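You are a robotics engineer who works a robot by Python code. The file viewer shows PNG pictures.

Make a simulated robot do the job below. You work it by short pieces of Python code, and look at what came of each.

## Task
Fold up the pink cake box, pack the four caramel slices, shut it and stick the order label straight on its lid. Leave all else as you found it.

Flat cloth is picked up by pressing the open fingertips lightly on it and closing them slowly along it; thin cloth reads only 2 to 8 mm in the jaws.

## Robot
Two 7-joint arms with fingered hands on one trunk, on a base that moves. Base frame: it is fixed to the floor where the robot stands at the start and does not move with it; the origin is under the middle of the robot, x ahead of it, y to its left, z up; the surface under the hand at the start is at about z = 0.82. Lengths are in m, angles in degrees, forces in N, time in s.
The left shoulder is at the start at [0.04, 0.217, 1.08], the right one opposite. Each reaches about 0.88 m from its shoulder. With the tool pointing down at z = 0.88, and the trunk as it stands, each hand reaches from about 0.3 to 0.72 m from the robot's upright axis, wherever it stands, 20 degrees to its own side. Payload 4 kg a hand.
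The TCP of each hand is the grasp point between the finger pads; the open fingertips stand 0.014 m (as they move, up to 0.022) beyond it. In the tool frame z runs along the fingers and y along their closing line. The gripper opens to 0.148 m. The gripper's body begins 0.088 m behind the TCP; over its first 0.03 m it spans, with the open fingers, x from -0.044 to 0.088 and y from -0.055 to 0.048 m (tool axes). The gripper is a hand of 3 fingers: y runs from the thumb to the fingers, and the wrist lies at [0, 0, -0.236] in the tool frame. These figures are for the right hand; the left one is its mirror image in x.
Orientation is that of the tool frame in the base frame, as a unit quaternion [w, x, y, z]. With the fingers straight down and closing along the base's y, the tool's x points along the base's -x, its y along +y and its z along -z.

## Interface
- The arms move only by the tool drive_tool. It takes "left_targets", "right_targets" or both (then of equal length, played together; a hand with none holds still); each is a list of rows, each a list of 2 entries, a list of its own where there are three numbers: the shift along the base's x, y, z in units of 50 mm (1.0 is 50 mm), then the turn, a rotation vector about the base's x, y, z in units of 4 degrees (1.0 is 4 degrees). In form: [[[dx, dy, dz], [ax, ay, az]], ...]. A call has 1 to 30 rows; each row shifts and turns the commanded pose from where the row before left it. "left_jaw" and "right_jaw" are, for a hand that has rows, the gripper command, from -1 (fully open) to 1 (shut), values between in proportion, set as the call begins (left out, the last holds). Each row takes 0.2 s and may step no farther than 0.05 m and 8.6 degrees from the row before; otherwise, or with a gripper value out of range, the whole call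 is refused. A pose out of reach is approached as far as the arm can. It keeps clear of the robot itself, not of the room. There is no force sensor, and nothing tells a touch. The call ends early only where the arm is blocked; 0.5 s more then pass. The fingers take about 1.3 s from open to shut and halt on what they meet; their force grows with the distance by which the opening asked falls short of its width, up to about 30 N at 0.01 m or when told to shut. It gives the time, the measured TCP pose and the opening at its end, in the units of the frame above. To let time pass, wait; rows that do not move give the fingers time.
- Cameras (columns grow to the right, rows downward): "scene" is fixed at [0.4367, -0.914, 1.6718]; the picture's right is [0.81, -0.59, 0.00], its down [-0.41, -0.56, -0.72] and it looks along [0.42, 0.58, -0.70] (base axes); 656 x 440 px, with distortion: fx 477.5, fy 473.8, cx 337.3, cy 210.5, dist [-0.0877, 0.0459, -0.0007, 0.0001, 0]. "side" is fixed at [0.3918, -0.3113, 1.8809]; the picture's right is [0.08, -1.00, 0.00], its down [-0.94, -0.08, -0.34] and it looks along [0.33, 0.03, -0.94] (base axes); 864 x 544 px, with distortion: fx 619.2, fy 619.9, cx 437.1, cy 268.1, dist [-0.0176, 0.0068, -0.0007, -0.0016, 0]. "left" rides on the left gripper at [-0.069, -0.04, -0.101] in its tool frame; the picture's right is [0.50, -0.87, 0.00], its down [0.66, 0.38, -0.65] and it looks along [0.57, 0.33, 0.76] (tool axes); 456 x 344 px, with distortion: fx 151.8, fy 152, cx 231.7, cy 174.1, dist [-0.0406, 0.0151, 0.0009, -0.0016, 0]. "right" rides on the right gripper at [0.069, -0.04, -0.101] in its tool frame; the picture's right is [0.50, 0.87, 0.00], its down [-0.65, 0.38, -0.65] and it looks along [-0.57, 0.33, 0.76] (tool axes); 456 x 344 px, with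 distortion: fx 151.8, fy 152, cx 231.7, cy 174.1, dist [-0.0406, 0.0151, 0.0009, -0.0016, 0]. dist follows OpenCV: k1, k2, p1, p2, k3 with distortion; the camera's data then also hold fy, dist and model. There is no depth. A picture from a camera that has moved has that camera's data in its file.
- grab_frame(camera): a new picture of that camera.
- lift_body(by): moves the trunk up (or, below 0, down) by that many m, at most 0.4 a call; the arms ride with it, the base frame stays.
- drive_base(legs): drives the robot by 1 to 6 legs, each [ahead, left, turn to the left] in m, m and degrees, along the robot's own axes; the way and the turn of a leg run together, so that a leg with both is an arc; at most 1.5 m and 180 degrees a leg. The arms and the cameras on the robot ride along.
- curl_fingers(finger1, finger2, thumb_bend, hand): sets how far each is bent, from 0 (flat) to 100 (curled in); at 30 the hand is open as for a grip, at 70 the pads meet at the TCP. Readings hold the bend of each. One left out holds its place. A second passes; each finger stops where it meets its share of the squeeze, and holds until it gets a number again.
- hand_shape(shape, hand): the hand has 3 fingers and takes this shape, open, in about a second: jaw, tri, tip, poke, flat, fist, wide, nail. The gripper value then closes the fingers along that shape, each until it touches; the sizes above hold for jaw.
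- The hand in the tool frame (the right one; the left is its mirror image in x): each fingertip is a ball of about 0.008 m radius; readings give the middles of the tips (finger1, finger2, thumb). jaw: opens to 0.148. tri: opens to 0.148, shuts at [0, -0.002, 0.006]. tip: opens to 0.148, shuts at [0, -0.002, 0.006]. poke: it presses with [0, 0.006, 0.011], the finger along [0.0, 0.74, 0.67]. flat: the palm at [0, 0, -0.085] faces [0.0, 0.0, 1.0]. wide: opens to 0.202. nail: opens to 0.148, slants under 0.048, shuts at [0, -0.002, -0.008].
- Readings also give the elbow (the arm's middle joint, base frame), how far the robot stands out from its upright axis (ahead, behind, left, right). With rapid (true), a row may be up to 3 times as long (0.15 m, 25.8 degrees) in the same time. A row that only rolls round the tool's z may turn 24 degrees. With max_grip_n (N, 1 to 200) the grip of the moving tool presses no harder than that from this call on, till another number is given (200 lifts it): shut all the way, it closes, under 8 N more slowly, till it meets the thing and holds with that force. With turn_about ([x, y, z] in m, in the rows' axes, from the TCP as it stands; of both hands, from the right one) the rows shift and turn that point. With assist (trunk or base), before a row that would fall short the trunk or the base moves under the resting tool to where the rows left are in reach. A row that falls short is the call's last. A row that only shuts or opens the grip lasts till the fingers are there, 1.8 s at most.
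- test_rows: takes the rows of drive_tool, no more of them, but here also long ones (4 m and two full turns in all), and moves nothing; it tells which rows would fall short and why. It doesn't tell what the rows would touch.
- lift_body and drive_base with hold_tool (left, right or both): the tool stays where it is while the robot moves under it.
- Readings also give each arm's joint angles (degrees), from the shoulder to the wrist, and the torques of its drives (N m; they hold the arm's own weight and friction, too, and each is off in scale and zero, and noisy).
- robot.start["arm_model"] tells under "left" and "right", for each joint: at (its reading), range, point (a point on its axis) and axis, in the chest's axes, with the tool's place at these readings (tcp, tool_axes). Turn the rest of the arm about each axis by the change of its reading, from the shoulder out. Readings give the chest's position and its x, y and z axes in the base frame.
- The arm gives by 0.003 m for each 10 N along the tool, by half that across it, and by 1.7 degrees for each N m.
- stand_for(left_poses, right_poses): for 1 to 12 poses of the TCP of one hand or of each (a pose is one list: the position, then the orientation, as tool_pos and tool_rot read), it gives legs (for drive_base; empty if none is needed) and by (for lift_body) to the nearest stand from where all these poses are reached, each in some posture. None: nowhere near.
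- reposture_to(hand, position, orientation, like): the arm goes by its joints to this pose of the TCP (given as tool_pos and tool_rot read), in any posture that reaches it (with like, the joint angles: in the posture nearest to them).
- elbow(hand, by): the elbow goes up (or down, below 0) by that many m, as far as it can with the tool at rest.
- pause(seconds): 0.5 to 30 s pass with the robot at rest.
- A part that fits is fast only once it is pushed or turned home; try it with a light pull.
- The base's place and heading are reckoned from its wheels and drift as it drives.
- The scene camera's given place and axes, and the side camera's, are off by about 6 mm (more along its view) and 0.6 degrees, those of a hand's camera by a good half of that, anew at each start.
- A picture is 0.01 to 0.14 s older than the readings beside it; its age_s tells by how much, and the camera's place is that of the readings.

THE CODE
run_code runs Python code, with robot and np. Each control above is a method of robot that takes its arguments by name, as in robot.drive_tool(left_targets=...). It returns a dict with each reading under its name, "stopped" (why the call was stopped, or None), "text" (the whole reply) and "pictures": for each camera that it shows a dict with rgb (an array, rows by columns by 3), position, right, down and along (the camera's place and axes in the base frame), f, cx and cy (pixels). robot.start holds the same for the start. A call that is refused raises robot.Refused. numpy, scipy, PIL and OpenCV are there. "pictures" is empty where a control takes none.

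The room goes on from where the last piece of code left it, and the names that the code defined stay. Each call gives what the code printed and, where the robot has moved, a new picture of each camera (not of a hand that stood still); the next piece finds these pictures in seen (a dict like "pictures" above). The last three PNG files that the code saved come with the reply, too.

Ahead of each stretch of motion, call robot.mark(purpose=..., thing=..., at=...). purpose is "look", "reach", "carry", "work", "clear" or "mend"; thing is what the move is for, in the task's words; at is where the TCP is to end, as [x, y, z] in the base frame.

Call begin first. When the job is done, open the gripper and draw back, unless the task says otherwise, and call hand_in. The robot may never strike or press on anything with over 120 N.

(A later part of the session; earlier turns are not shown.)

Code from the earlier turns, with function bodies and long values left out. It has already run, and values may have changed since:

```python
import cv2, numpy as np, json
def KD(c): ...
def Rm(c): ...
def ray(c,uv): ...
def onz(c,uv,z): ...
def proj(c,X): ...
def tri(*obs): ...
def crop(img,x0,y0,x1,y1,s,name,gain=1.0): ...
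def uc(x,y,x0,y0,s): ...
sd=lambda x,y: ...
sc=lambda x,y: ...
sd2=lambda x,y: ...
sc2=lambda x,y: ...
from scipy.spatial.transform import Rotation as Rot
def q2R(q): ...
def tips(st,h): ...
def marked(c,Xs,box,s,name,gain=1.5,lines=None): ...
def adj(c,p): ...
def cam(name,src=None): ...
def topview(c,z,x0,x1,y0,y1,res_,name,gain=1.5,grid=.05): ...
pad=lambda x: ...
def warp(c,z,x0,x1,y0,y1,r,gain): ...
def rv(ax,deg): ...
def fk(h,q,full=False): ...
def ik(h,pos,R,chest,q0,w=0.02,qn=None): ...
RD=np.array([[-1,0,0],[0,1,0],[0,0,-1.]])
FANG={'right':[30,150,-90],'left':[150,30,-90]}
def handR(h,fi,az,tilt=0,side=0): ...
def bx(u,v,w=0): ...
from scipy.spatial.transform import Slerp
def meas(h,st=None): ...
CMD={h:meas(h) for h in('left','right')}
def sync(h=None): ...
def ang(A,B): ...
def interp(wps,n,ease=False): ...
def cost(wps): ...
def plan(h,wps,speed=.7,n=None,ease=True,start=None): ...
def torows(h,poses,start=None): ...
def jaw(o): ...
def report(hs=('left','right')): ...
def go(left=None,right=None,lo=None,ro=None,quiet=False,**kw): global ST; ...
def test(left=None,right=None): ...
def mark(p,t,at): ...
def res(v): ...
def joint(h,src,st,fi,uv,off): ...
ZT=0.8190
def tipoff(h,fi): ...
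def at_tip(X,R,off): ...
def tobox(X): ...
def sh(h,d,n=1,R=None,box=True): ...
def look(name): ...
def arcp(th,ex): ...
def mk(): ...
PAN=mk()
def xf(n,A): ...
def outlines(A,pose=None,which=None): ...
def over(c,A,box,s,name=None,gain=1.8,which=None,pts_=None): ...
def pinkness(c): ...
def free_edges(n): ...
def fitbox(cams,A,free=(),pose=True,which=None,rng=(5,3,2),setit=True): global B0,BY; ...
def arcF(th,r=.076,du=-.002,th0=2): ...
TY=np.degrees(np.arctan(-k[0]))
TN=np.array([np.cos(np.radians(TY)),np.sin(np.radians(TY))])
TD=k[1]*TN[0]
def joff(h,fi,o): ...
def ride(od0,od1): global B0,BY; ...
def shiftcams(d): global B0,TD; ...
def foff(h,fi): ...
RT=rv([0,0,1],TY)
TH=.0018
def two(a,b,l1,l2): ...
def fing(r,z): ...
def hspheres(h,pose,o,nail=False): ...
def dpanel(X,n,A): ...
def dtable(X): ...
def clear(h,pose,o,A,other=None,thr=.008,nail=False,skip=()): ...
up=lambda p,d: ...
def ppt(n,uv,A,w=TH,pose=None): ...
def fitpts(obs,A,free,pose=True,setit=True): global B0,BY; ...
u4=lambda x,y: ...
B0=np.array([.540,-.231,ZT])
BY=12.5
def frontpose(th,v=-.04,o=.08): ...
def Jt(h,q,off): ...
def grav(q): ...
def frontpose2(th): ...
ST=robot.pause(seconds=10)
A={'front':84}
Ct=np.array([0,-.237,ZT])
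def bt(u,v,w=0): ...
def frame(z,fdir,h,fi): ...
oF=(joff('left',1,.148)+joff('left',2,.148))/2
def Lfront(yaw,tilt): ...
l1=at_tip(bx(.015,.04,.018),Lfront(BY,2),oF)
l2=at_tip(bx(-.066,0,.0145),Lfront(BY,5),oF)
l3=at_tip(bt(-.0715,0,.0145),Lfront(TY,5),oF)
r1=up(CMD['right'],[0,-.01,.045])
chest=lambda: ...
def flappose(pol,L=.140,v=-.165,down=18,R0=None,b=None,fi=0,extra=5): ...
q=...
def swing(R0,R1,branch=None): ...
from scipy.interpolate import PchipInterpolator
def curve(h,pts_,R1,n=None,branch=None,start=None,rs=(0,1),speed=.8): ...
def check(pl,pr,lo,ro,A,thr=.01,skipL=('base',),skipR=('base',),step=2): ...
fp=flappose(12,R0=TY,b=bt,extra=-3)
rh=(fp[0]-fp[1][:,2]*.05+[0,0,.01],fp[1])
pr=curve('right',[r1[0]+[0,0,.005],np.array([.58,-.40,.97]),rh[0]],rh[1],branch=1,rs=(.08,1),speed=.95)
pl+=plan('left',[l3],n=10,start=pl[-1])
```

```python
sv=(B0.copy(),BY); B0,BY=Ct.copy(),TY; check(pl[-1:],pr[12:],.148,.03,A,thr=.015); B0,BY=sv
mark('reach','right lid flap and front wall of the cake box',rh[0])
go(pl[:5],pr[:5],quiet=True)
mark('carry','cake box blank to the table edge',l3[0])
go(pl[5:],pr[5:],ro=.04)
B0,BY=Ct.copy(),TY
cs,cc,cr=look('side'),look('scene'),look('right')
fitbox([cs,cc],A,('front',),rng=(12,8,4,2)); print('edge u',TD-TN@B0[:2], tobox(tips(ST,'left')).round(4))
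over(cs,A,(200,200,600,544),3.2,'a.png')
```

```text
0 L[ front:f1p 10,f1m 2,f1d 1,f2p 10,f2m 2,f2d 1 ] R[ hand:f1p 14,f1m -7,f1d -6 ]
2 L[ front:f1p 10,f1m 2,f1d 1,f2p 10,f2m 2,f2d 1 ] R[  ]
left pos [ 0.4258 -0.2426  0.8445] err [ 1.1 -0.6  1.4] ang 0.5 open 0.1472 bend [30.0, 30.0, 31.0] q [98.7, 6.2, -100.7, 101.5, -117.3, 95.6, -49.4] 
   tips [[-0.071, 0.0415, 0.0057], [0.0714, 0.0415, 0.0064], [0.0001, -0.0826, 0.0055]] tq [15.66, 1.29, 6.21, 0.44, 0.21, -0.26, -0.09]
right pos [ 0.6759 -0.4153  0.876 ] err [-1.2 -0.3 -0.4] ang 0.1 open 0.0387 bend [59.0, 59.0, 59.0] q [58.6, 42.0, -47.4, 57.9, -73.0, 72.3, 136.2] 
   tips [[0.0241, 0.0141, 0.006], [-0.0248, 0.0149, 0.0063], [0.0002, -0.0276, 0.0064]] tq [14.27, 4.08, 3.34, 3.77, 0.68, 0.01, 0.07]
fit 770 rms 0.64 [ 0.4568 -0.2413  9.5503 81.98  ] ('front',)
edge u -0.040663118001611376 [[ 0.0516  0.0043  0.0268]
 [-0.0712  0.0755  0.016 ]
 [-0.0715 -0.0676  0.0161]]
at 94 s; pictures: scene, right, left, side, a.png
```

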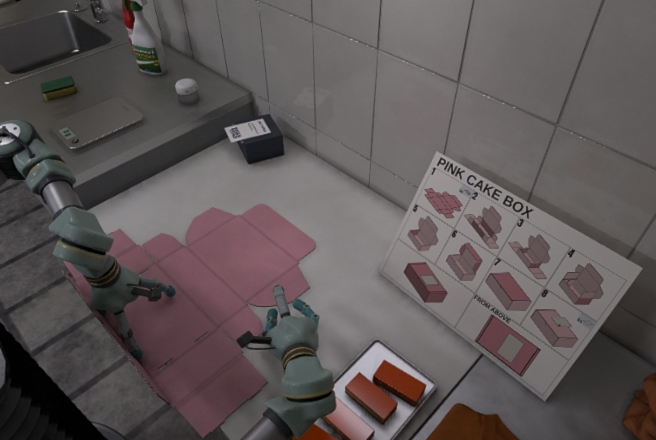

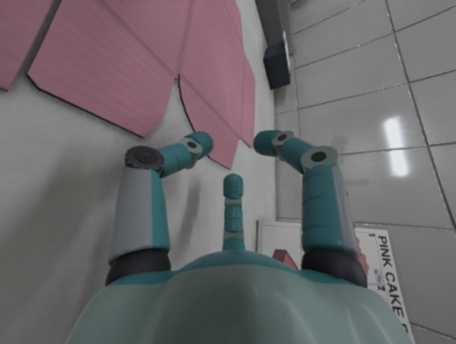

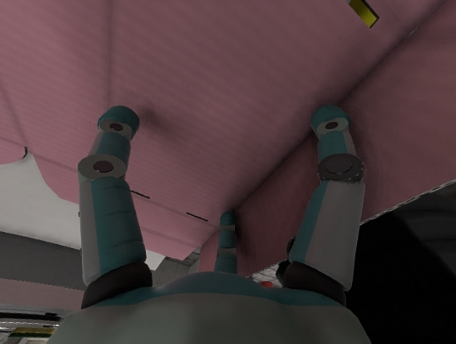

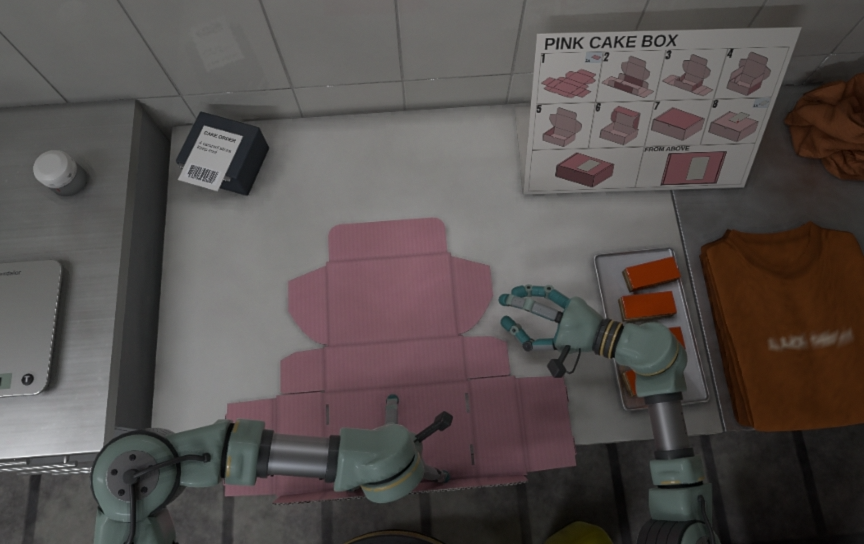

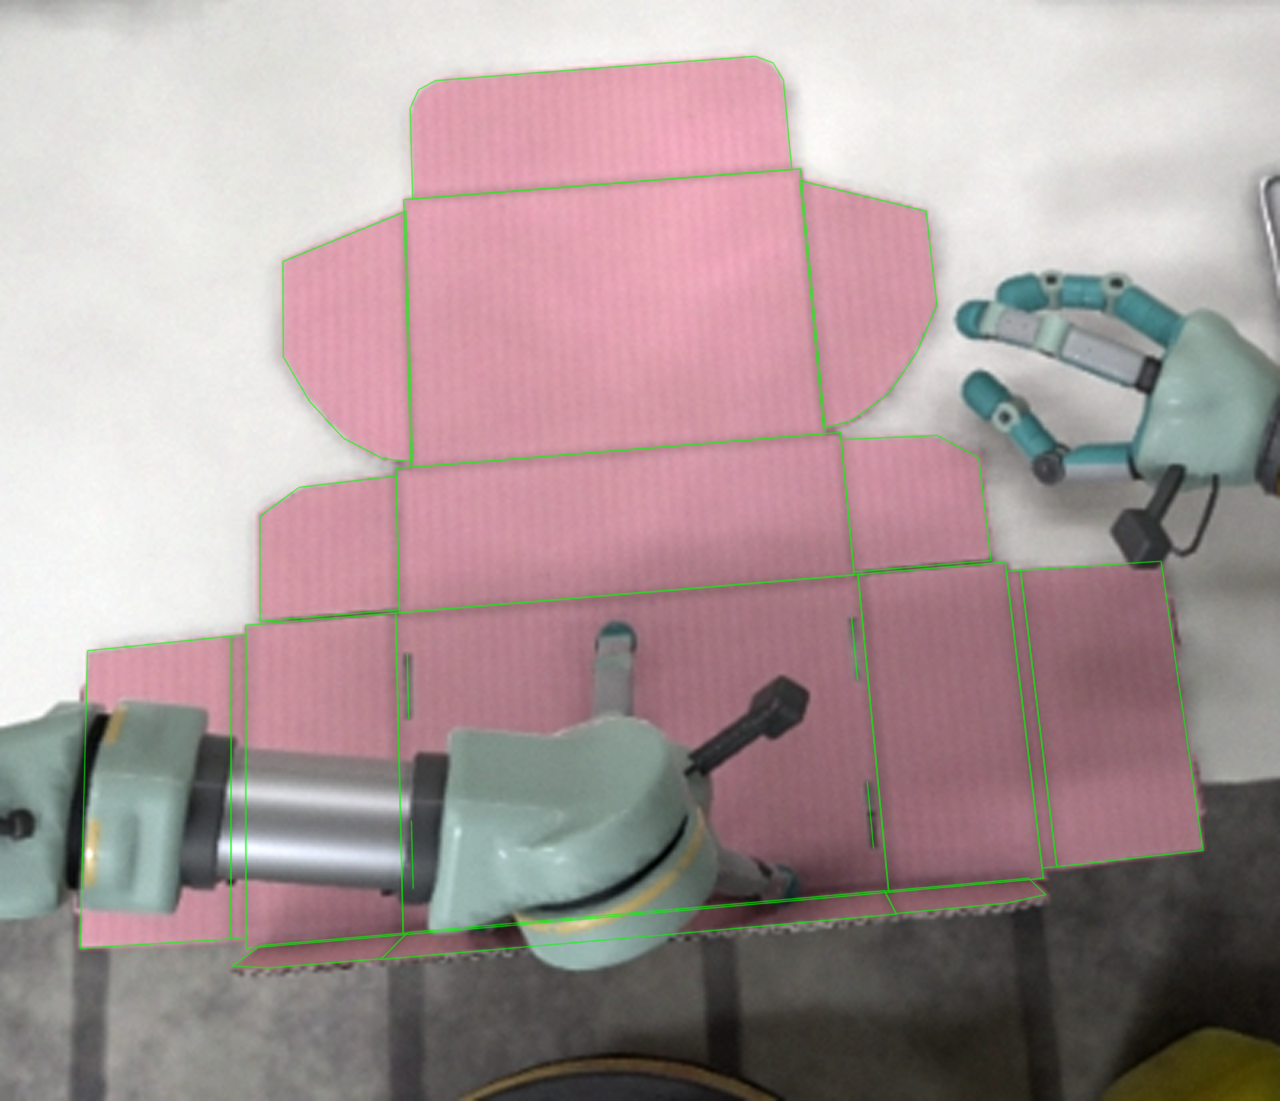

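```python
ps=[at_tip(bx(-.0710,.004,.0105),Lfront(BY,8),oF),at_tip(bx(-.0712,.004,.008),Lfront(BY,11),oF),at_tip(bx(-.0716,.004,.0055),Lfront(BY,14),oF),at_tip(bx(-.072,.004,.003),Lfront(BY,17),oF)]
mark('work','cake box blank, levering the lid up',ps[-1][0])
go(ps)
print(tobox(tips(ST,'left')).round(4))
cs,cc,cr=look('side'),look('scene'),look('right')
Al=dict(A,pitch=-10,lift=7,back=-3,lid=-1)
over(cs,Al,(200,200,600,544),3.2,'a.png');over(cr,Al,(0,0,456,344),3,'b.png')
```

```text
left pos [ 0.4234 -0.244   0.8411] err [ 1.3 -0.9  1.4] ang 0.8 open 0.1472 bend [30.0, 30.0, 31.0] q [100.4, 4.5, -103.4, 110.2, -129.4, 96.2, -37.1] 
   tips [[-0.071, 0.0415, 0.0057], [0.0714, 0.0415, 0.0064], [0.0001, -0.0826, 0.0055]] tq [14.92, 1.73, 5.19, 1.03, -0.16, -0.27, 0.07]
[[ 0.0472  0.0033  0.0396]
 [-0.071   0.0745  0.0044]
 [-0.0717 -0.0686  0.0054]]
at 95 s; pictures: scene, left, side, a.png, b.png
```

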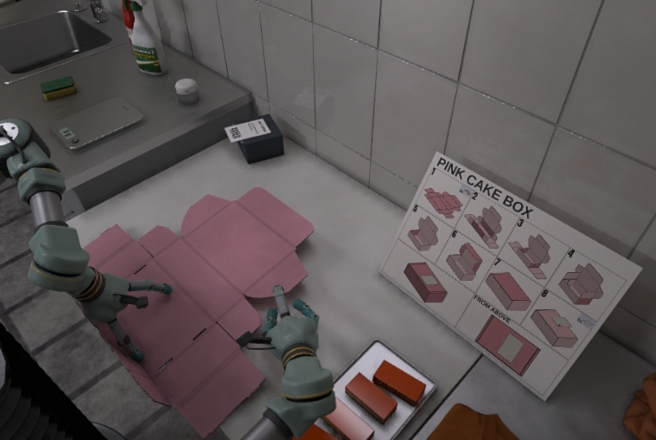

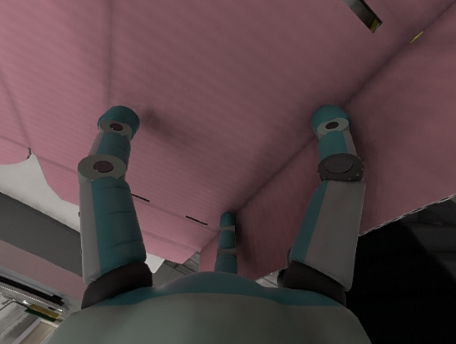

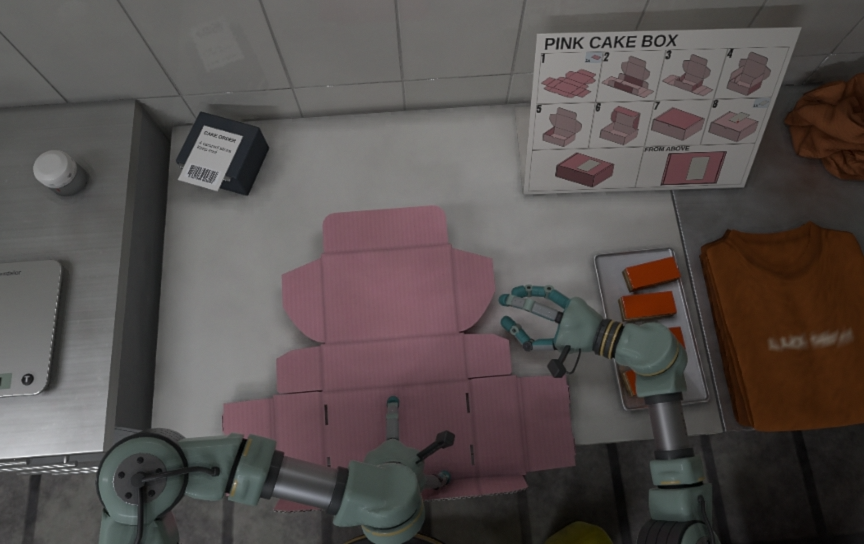

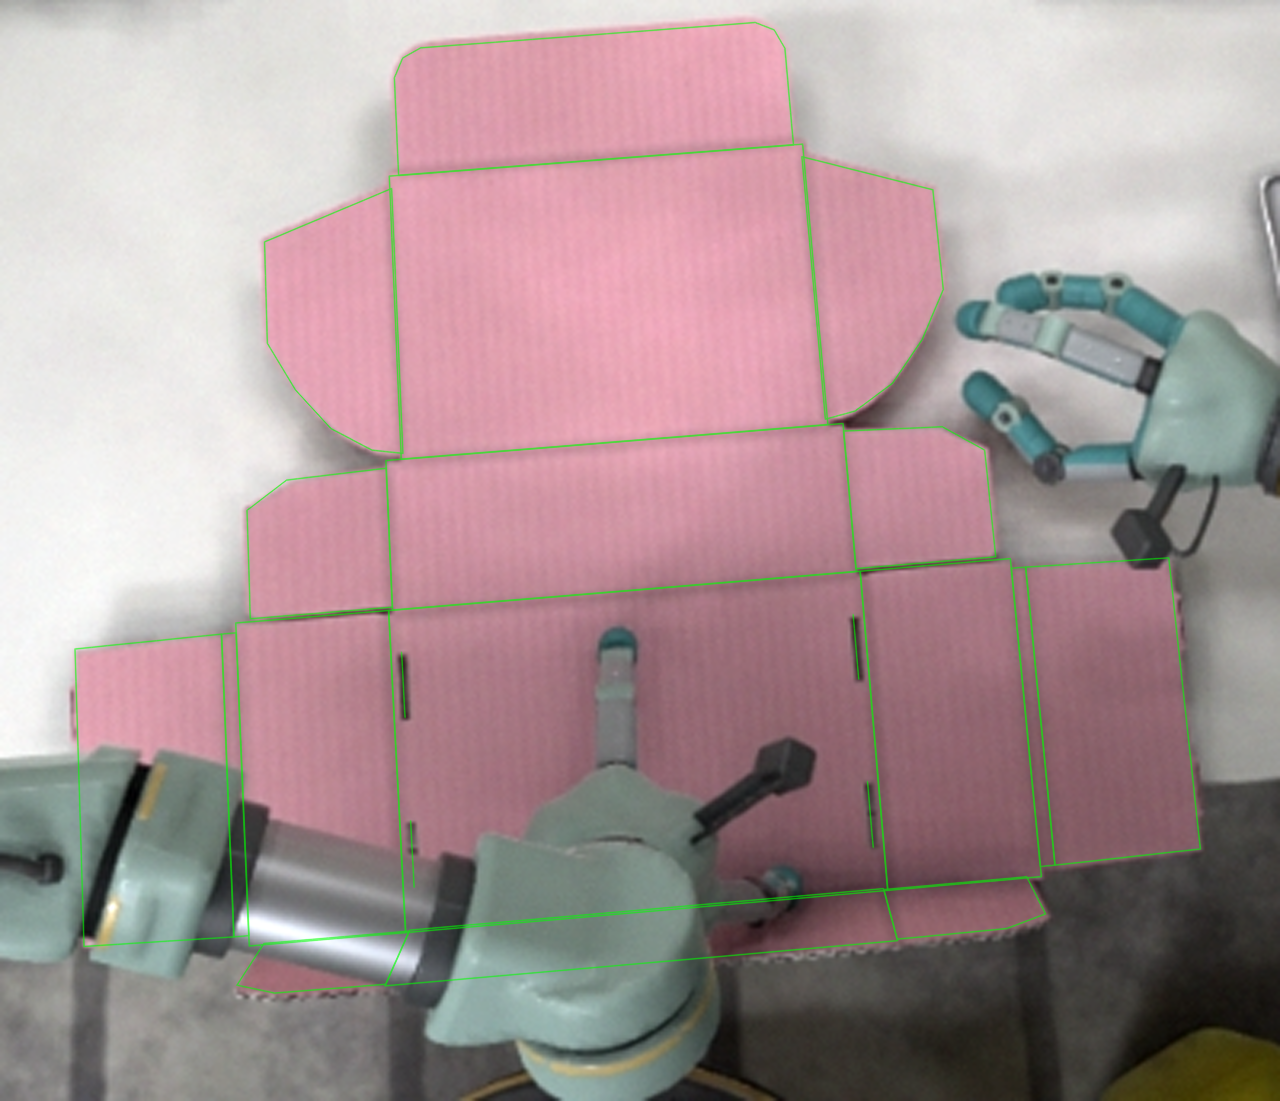

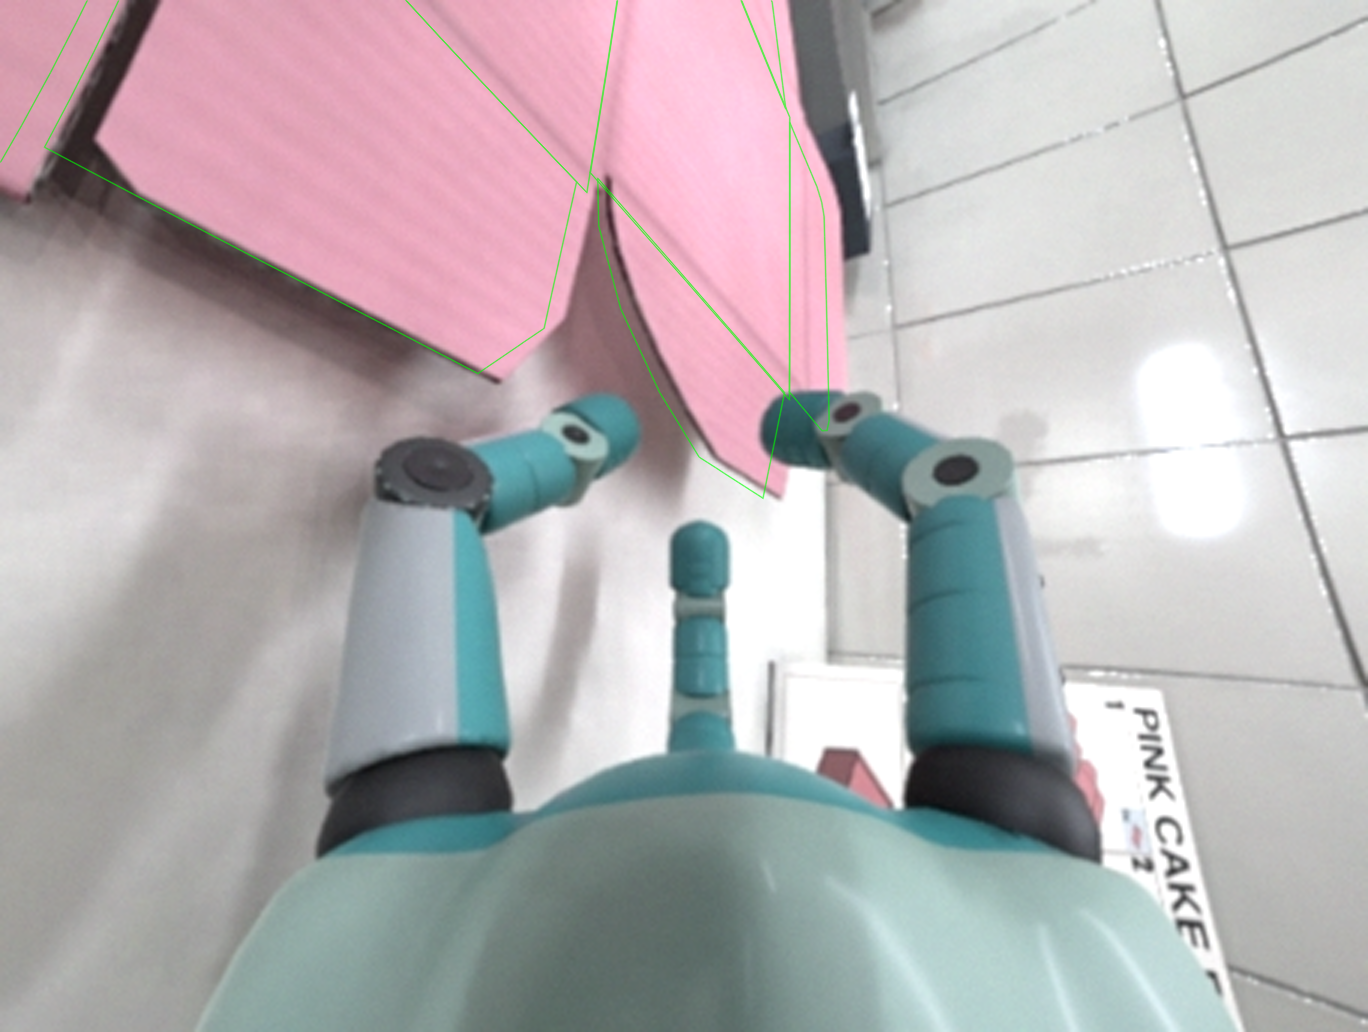

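```python
fitbox([cs,cc,cr],Al,('pitch','lift','back','lid','front'),rng=(7,4,2))
X=ppt('flapR',(219,-163),Al,TH/2); print(tobox(X))
pol=np.degrees(np.arcsin((tobox(X)[2]-.001)/.14)); print(pol)
Rg=flappose(12,extra=-3)[1]
gp=(X-Rg@[0,0,.006],Rg); print(tobox(gp[0]+np.array([joff('right',i,.04) for i in range(3)])@Rg.T).round(3))
print(tobox(gp[0]+np.array([joff('right',i,.008) for i in range(3)])@Rg.T).round(3))
def dpanel(X,n,A):
    R,t=xf(n,A); Y=(tobox(X)-[0,0,A.get('lift',0)/1000])@(rv([1,0,0],A.get('roll',0))@rv([0,1,0],A.get('pitch',0))); Y=(Y-t)@R; poly=np.array(PAN[n][2])/1000.; q=Y[:,:2]
    a=poly;b=np.roll(poly,-1,0); d=b-a; tt=np.clip(((q[:,None]-a)*d).sum(2)/(d*d).sum(1),0,1)
    de=np.linalg.norm(q[:,None]-a-tt[...,None]*d,axis=2).min(1); cr=d[:,0]*(q[:,None]-a)[...,1]-d[:,1]*(q[:,None]-a)[...,0]
    de[(cr>=0).all(1)|(cr<=0).all(1)]=0
    return np.hypot(de,Y[:,2]-TH/2)-TH/2
pr=plan('right',[(gp[0]-Rg[:,2]*.02*[1,1,0],Rg),gp],n=5)
check(None,pr,.148,.04,Al,thr=.015,skipL=tuple(PAN),step=1); test(None,pr)
```

```text
fit 742 rms 0.64 [  0.4552  -0.2427   9.5316 -10.279   10.0415  -1.4586  -0.5104  82.9907] ('pitch', 'lift', 'back', 'lid', 'front')
[ 0.21599389 -0.163       0.04597   ]
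18.73637507488435
[[ 0.217 -0.154  0.072]
 [ 0.237 -0.179  0.036]
 [ 0.194 -0.157  0.029]]
[[ 0.216 -0.159  0.057]
 [ 0.225 -0.17   0.042]
 [ 0.207 -0.16   0.039]]
0 L[  ] R[ earBR:f2m 9,f2d 15 ]
1 L[  ] R[ earBR:f2p 10,f2m 7 | flapR:f2d 14 ]
2 L[  ] R[ earBR:f2p 4,f2m 6 | flapR:f1d 9,f2d 8 ]
3 L[  ] R[ earBR:f2p 3,f2m 6 | flapR:f1d 4,f2d 4 ]
4 L[  ] R[ earBR:f2p 3,f2m 6 | flapR:f1m 15,f1d 4,f2m 11,f2d 4 ]
every row is in reach
right fingertips at the last pose, as now bent (base frame): [[0.694, -0.358, 0.892], [0.718, -0.379, 0.856], [0.672, -0.365, 0.849]]
at 95 s; pictures: scene, side
```

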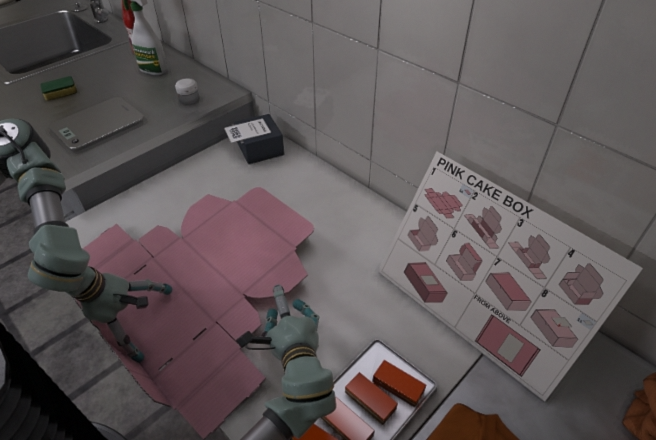

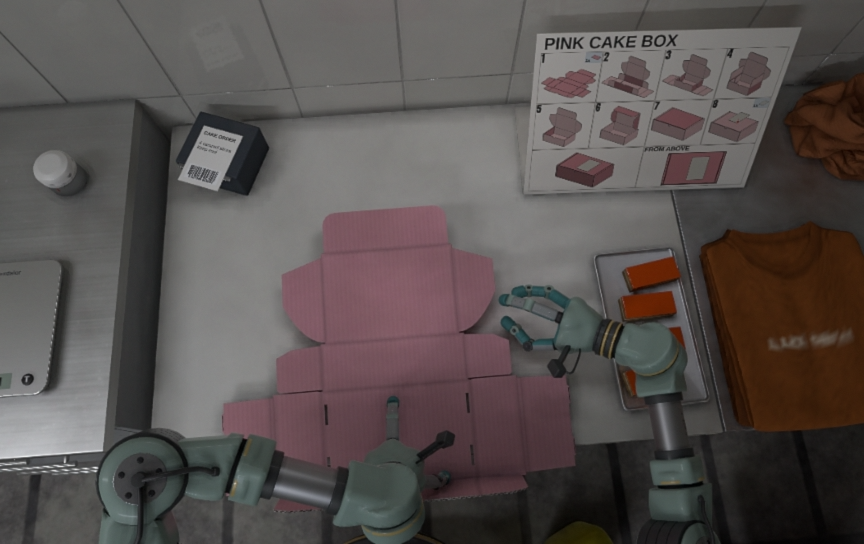

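```python
LF,VF=.150,-.165
def flappose(pol,L=LF,v=VF,down=18,extra=4):
    Rz=rv([0,0,1],BY); t=np.radians(pol); yaw=np.interp(pol,[20,90],[29,5])
    z=Rz@rv([0,0,1],-yaw)@np.array([0,np.cos(np.radians(down)),-np.sin(np.radians(down))]); tt=np.radians(pol+extra); nn=Rz@np.array([-np.sin(tt),0,np.cos(tt)])
    R=frame(z,nn,'right',0)
    return (bx(.080+L*np.cos(t),v,.001+L*np.sin(t))-R@[0,0,.006]-.003*nn,R)
X=ppt('flapR',(230,-165),Al,TH/2); Rg=flappose(12,extra=-3)[1]; gp=(X-Rg@[0,0,.006]-[0,0,.001],Rg)
pr=plan('right',[(gp[0]-Rg[:,2]*.02*[1,1,0],Rg),gp],n=5)
check(None,pr,.148,.04,Al,thr=.008,skipL=tuple(PAN),step=1)
mark('reach','right lid flap',gp[0])
go(None,pr,quiet=True)
go(None,[up(gp,[0,0,-.001])],ro=0,max_grip_n=6)
go(None,[CMD['right']]*2)
```

```text
2 L[  ] R[ flapR:f2d 7 ]
3 L[  ] R[ flapR:f1d 6,f2d 5 ]
4 L[  ] R[ flapR:f1d 5,f2d 5 ]
right pos [ 0.7029 -0.3731  0.8677] err [-1.5  0.1  1.3] ang 0.4 open 0.0002 bend [67.0, 70.0, 70.0] q [62.6, 34.0, -49.5, 47.5, -74.1, 73.6, 132.0] 
   tips [[0.0128, 0.007, 0.006], [-0.006, 0.0038, 0.0062], [-0.0001, -0.008, 0.0067]] tq [15.56, 2.68, 3.18, 3.15, 0.69, 0.06, 0.06]
right pos [ 0.7031 -0.3727  0.8678] err [-1.3  0.5  1.4] ang 0.2 open 0.0017 bend [68.0, 71.0, 70.0] q [62.6, 34.0, -49.5, 47.5, -74.1, 73.6, 131.9] 
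   tips [[0.0103, 0.0057, 0.0061], [-0.0058, 0.0034, 0.0052], [-0.0001, -0.0071, 0.006]] tq [15.18, 3.05, 2.98, 3.29, 0.69, 0.07, 0.11]
at 99 s; pictures: scene, right, side
```

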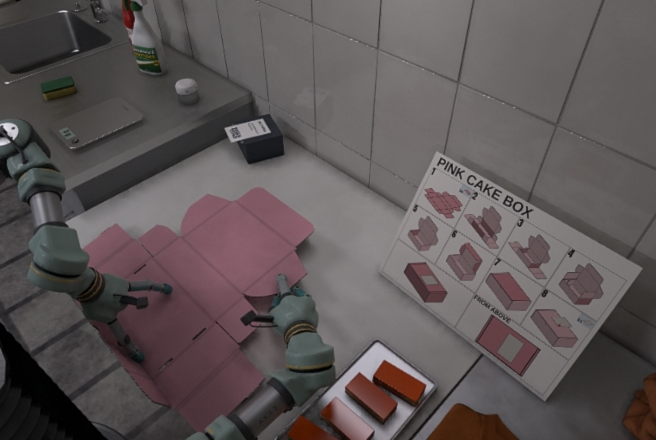

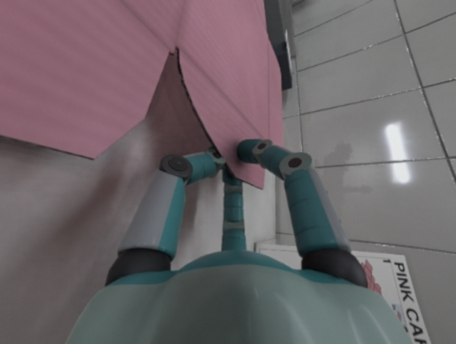

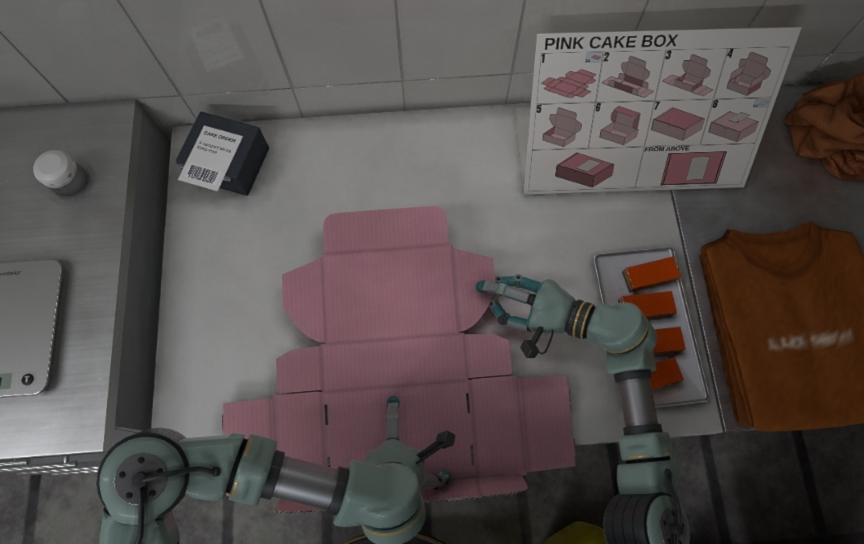

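```python
fitbox([cam('side'),cam('scene')],Al,('pitch','lift','back','lid','flapR'),rng=(5,3,2))
B0=B0+rv([0,0,1],BY)@np.array([.0006,0,0])
h1=(bx(.0,.005,.005),Lfront(BY,0))
def Lside(tilt,yaw=0): return rv([0,0,1],BY+yaw)@rv([1,0,0],-tilt)@RD
def pairoff(h,o,f=(0,1)): return (joff(h,f[0],o)+joff(h,f[1],o))/2
def Aback(th): return dict(front=82,back=th,lid=8,flapR=10)
for th in (20,50,70,80): print(th,'L',clear('left',h1,.12,Aback(th),skip=('base',),thr=.015),'R',clear('right',flappose(th+4),.004,Aback(th),(h1,.12),thr=.012))
for o,tilt,u0,v0 in [(.08,30,.015,.262),(.08,35,.01,.265),(.1,35,.015,.265)]:
    h2=at_tip(bx(u0,v0,.003),Lside(tilt),pairoff('left',o)); print(o,tilt)
    for th in (70,100,120,140): print(th,'L',clear('left',h2,o,Aback(th),skip=('base','inL'),thr=.02))
for th in (100,120,140): print(th,'R',clear('right',flappose(th+4),.004,Aback(th),thr=.02))
```

```text
fit 645 rms 0.53 [  0.4551  -0.2427   9.4148 -11.6026  10.9291  -2.3857  -2.3724   3.6185] ('pitch', 'lift', 'back', 'lid', 'flapR')
20 L back:f0m 9,f0d 1 | table:f0m 10,f0d -9,f1m 10,f1d -9,f2m 10,f2d -9 R flapR:f0m 8,f0d -7,f1d 8,f2m 9,f2d 7
50 L back:f0m 5,f0d 1 | table:f0m 10,f0d -9,f1m 10,f1d -9,f2m 10,f2d -9 R flapR:f0m 7,f0d -7,f1m 11,f1d 7,f2d 8
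70 L back:f0m -0,f0d 1 | table:f0m 10,f0d -9,f1m 10,f1d -9,f2m 10,f2d -9 R flapR:f0m 5,f0d -7,f1d 7,f2d 8
80 L back:f0p 12,f0m -3,f0d -1 | table:f0m 10,f0d -9,f1m 10,f1d -9,f2m 10,f2d -9 R flapR:f0m 4,f0d -7,f1d 7,f2d 8
0.08 30
70 L table:f0m 7,f0d -5,f1m 7,f1d -5
100 L table:f0m 7,f0d -5,f1m 7,f1d -5
120 L table:f0m 7,f0d -5,f1m 7,f1d -5
140 L earBL:f2m 19,f2d 13 | table:f0m 7,f0d -5,f1m 7,f1d -5
0.08 35
70 L table:f0m 5,f0d -5,f1m 6,f1d -5
100 L table:f0m 5,f0d -5,f1m 6,f1d -5
120 L table:f0m 5,f0d -5,f1m 6,f1d -5
140 L table:f0m 5,f0d -5,f1m 6,f1d -5
0.1 35
70 L table:f0m 6,f0d -5,f1m 7,f1d -5
100 L table:f0m 6,f0d -5,f1m 7,f1d -5
120 L table:f0m 6,f0d -5,f1m 7,f1d -5
140 L earBL:f2d 13 | table:f0m 6,f0d -5,f1m 7,f1d -5
100 R flapR:f0m 2,f0d -7,f1m 17,f1d 7,f2m 20,f2d 8
120 R flapR:f0m 0,f0d -8,f1m 18,f1d 7,f2d 8
140 R flapR:f0m -0,f0d -9,f1m 19,f1d 7,f2d 8
at 99 s; pictures: none, as the robot has not moved
```

```python
h1=(bx(-.006,.005,.006),Lfront(BY,0))
pl=plan('left',[up(CMD['left'],[.004,0,.014]),(bx(-.014,.005,.042),Lfront(BY,5)),up(h1,[0,0,.012]),h1],n=7)
mark('reach','base of the cake box',h1[0])
go(pl,[CMD['right']]*3+plan('right',[flappose(19,extra=0)],n=4),lo=.10)
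Ab=dict(front=82,back=15,lid=4,flapR=6)
cs,cc=look('side'),look('scene'); fitbox([cs,cc],Ab,('back','lid','flapR'),rng=(8,5,3,2))
over(cs,Ab,(200,180,600,544),3,'a.png')
print(tobox(CMD['right'][0]),tobox(flappose(19)[0]))
```

```text
left pos [ 0.4509 -0.2414  0.8367] err [ 1.9 -2.7 11.7] ang 0.5 open 0.0939 bend [46.0, 44.0, 44.0] q [97.0, 5.4, -100.9, 91.3, -112.5, 95.7, -59.3] 
   tips [[-0.0448, 0.0274, 0.0047], [0.0489, 0.0287, 0.0056], [0.0, -0.0581, 0.0066]] tq [6.81, 1.47, -1.41, 0.67, -0.31, -0.7, -0.12]
right pos [ 0.6997 -0.3735  0.8692] err [-0.9  0.8  1.3] ang 0.2 open 0.0013 bend [68.0, 71.0, 70.0] q [62.1, 34.5, -49.0, 48.6, -74.5, 73.5, 122.6] 
   tips [[0.0101, 0.0057, 0.0058], [-0.0058, 0.0034, 0.0052], [-0.0002, -0.0084, 0.0058]] tq [15.99, 3.3, 3.18, 3.41, 0.91, 0.39, 0.07]
fit 744 rms 0.62 [ 0.4567 -0.2428  9.0646 16.3598  0.2964 12.9446] ('back', 'lid', 'flapR')
[ 0.22012492 -0.16829504  0.04885277] [ 0.22023349 -0.16999088  0.04892781]
at 101 s; pictures: scene, right, left, side, a.png
```

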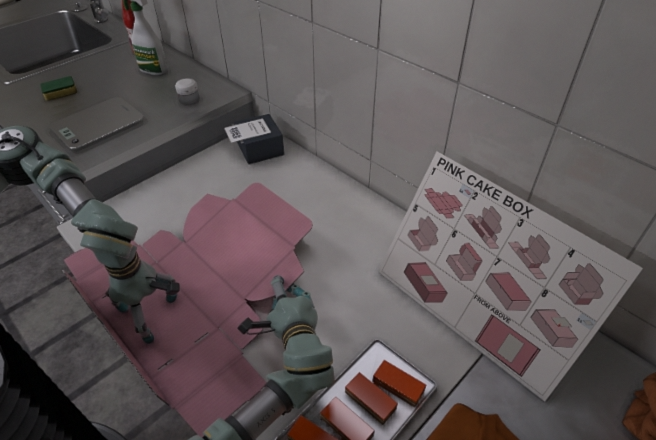

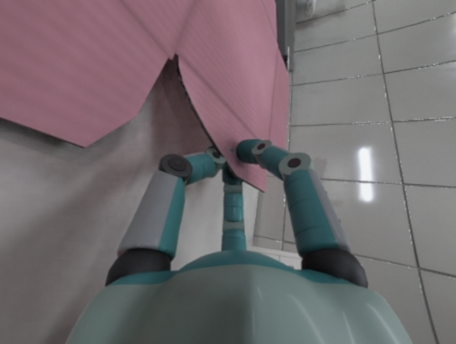

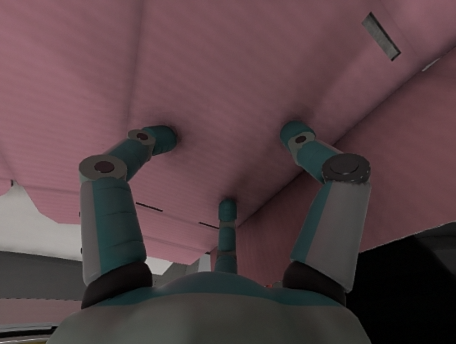

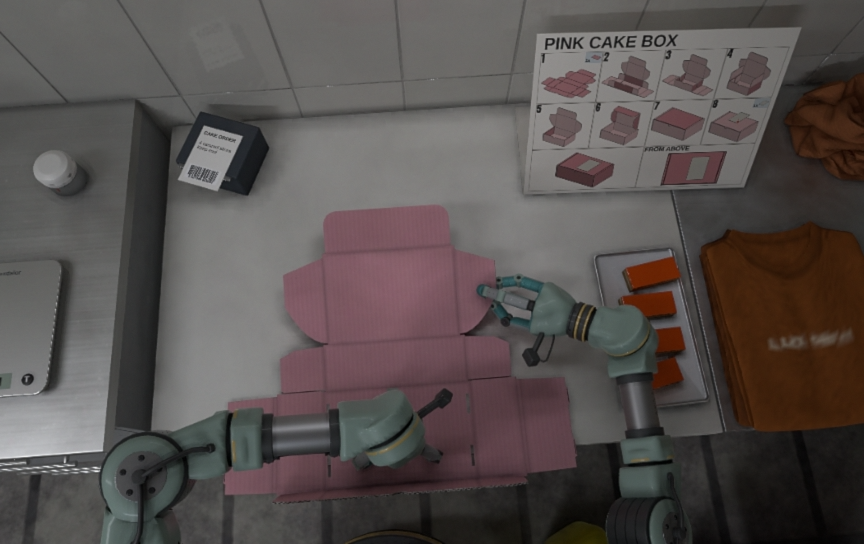

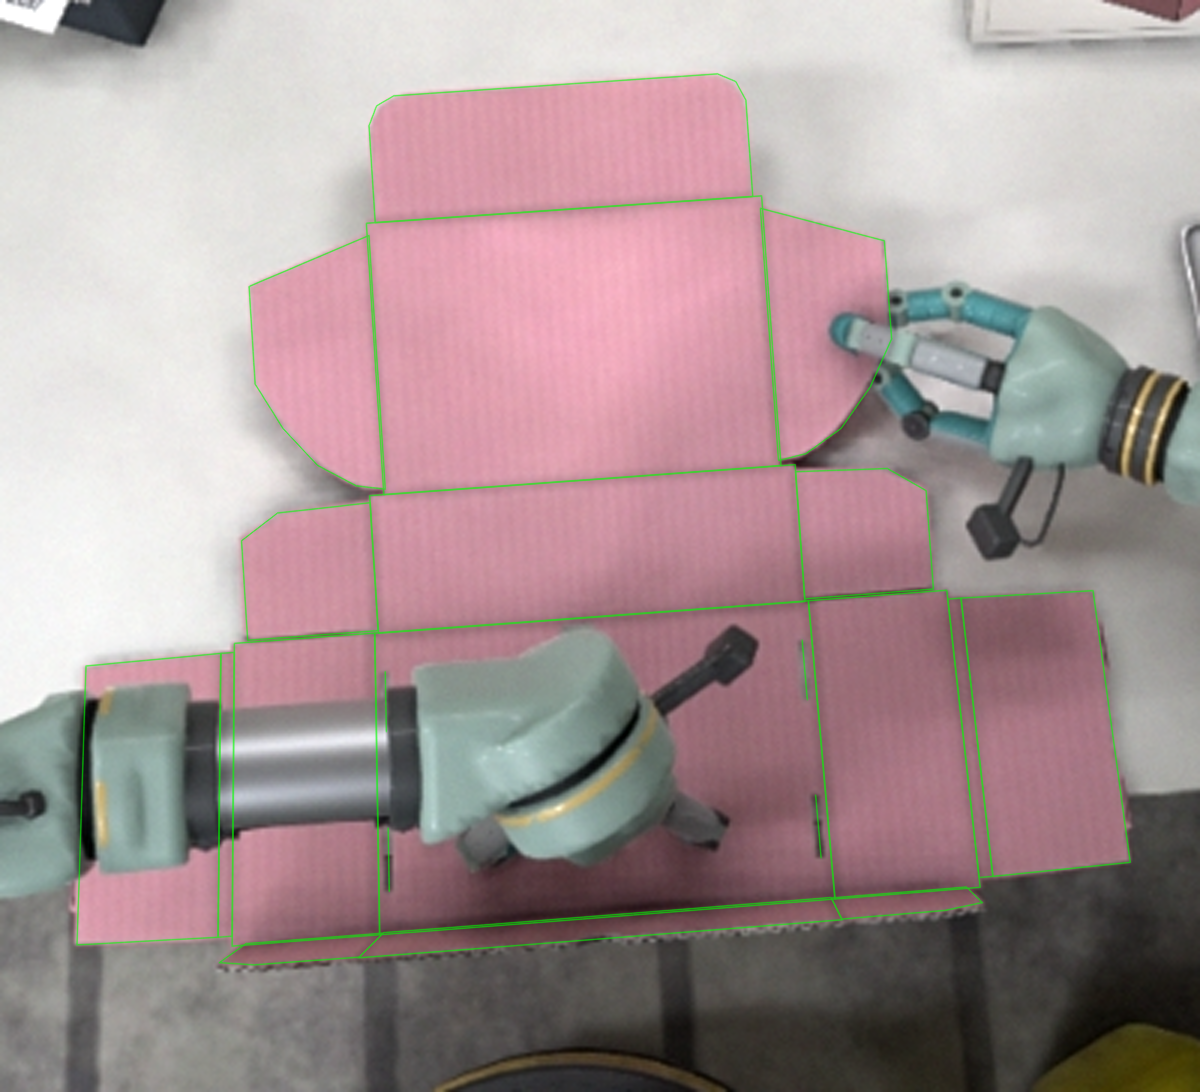

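```python
VF=-.163
fpz=lambda t:flappose(t,v=VF,extra=np.interp(t,[19,40],[0,2]))
ps=[fpz(t) for t in np.arange(23,77,6.5)]
mark('work','back wall of the cake box',ps[-1][0])
go(None,ps)
Ab.update(back=70,lid=3)
cs,cc=look('side'),look('scene'); fitbox([cs,cc],Ab,('back','lid','flapR'),rng=(10,6,3,2))
over(cs,Ab,(200,200,600,544),3,'a.png');over(cc,Ab,(40,130,380,440),3.5,'b.png')
```

```text
Traceback (most recent call last):
  File "code62", line 6, in <module>
    go(None,ps)
    ~~^^^^^^^^^
  File "code9", line 41, in go
    ST=robot.drive_tool(**a)
Refused: row 2 steps farther than a row can; nothing moved
at 101 s; pictures: scene, side
```

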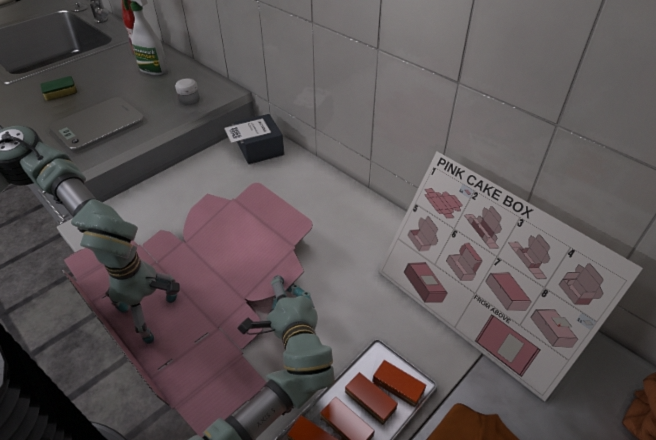

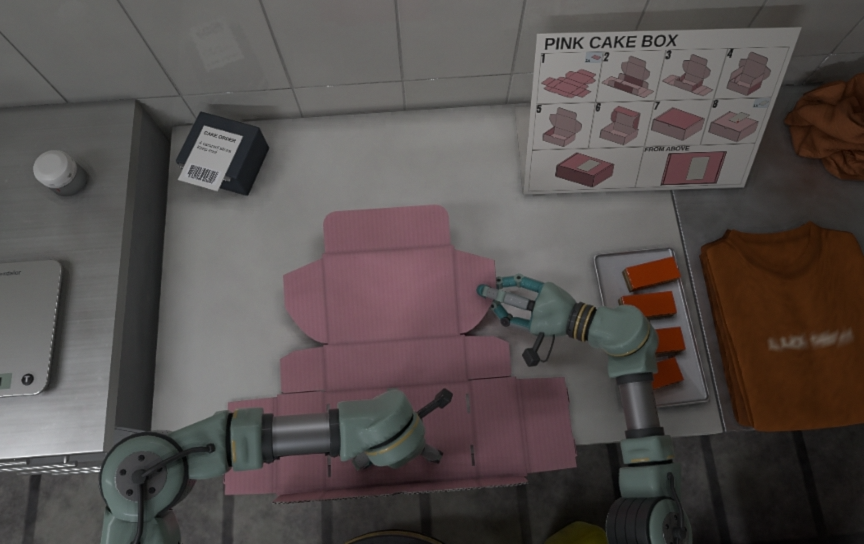

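```python
ps=plan('right',[fpz(t) for t in np.arange(21,76,3)],speed=.7)
go(None,ps)
Ab.update(back=70,lid=3)
cs,cc=look('side'),look('scene'); fitbox([cs,cc],Ab,('back','lid','flapR'),rng=(10,6,3,2))
over(cs,Ab,(200,200,600,544),3,'a.png');over(cc,Ab,(40,130,380,440),3.5,'b.png')
```

```text
right pos [ 0.6005 -0.3894  0.967 ] err [-2.   0.9  0.9] ang 0.4 open 0.0004 bend [68.0, 71.0, 70.0] q [66.8, 44.5, -49.2, 64.7, -75.7, 93.6, 60.1] 
   tips [[0.0085, 0.0056, 0.0055], [-0.007, 0.0016, 0.0056], [-0.0002, -0.0084, 0.0058]] tq [14.79, 2.73, 3.55, 3.1, 0.96, 0.42, 0.04]
fit 702 rms 0.70 [ 0.4566 -0.2426  9.0697 68.6584  5.2638 14.9063] ('back', 'lid', 'flapR')
at 104 s; pictures: scene, right, left, side, a.png, b.png
```

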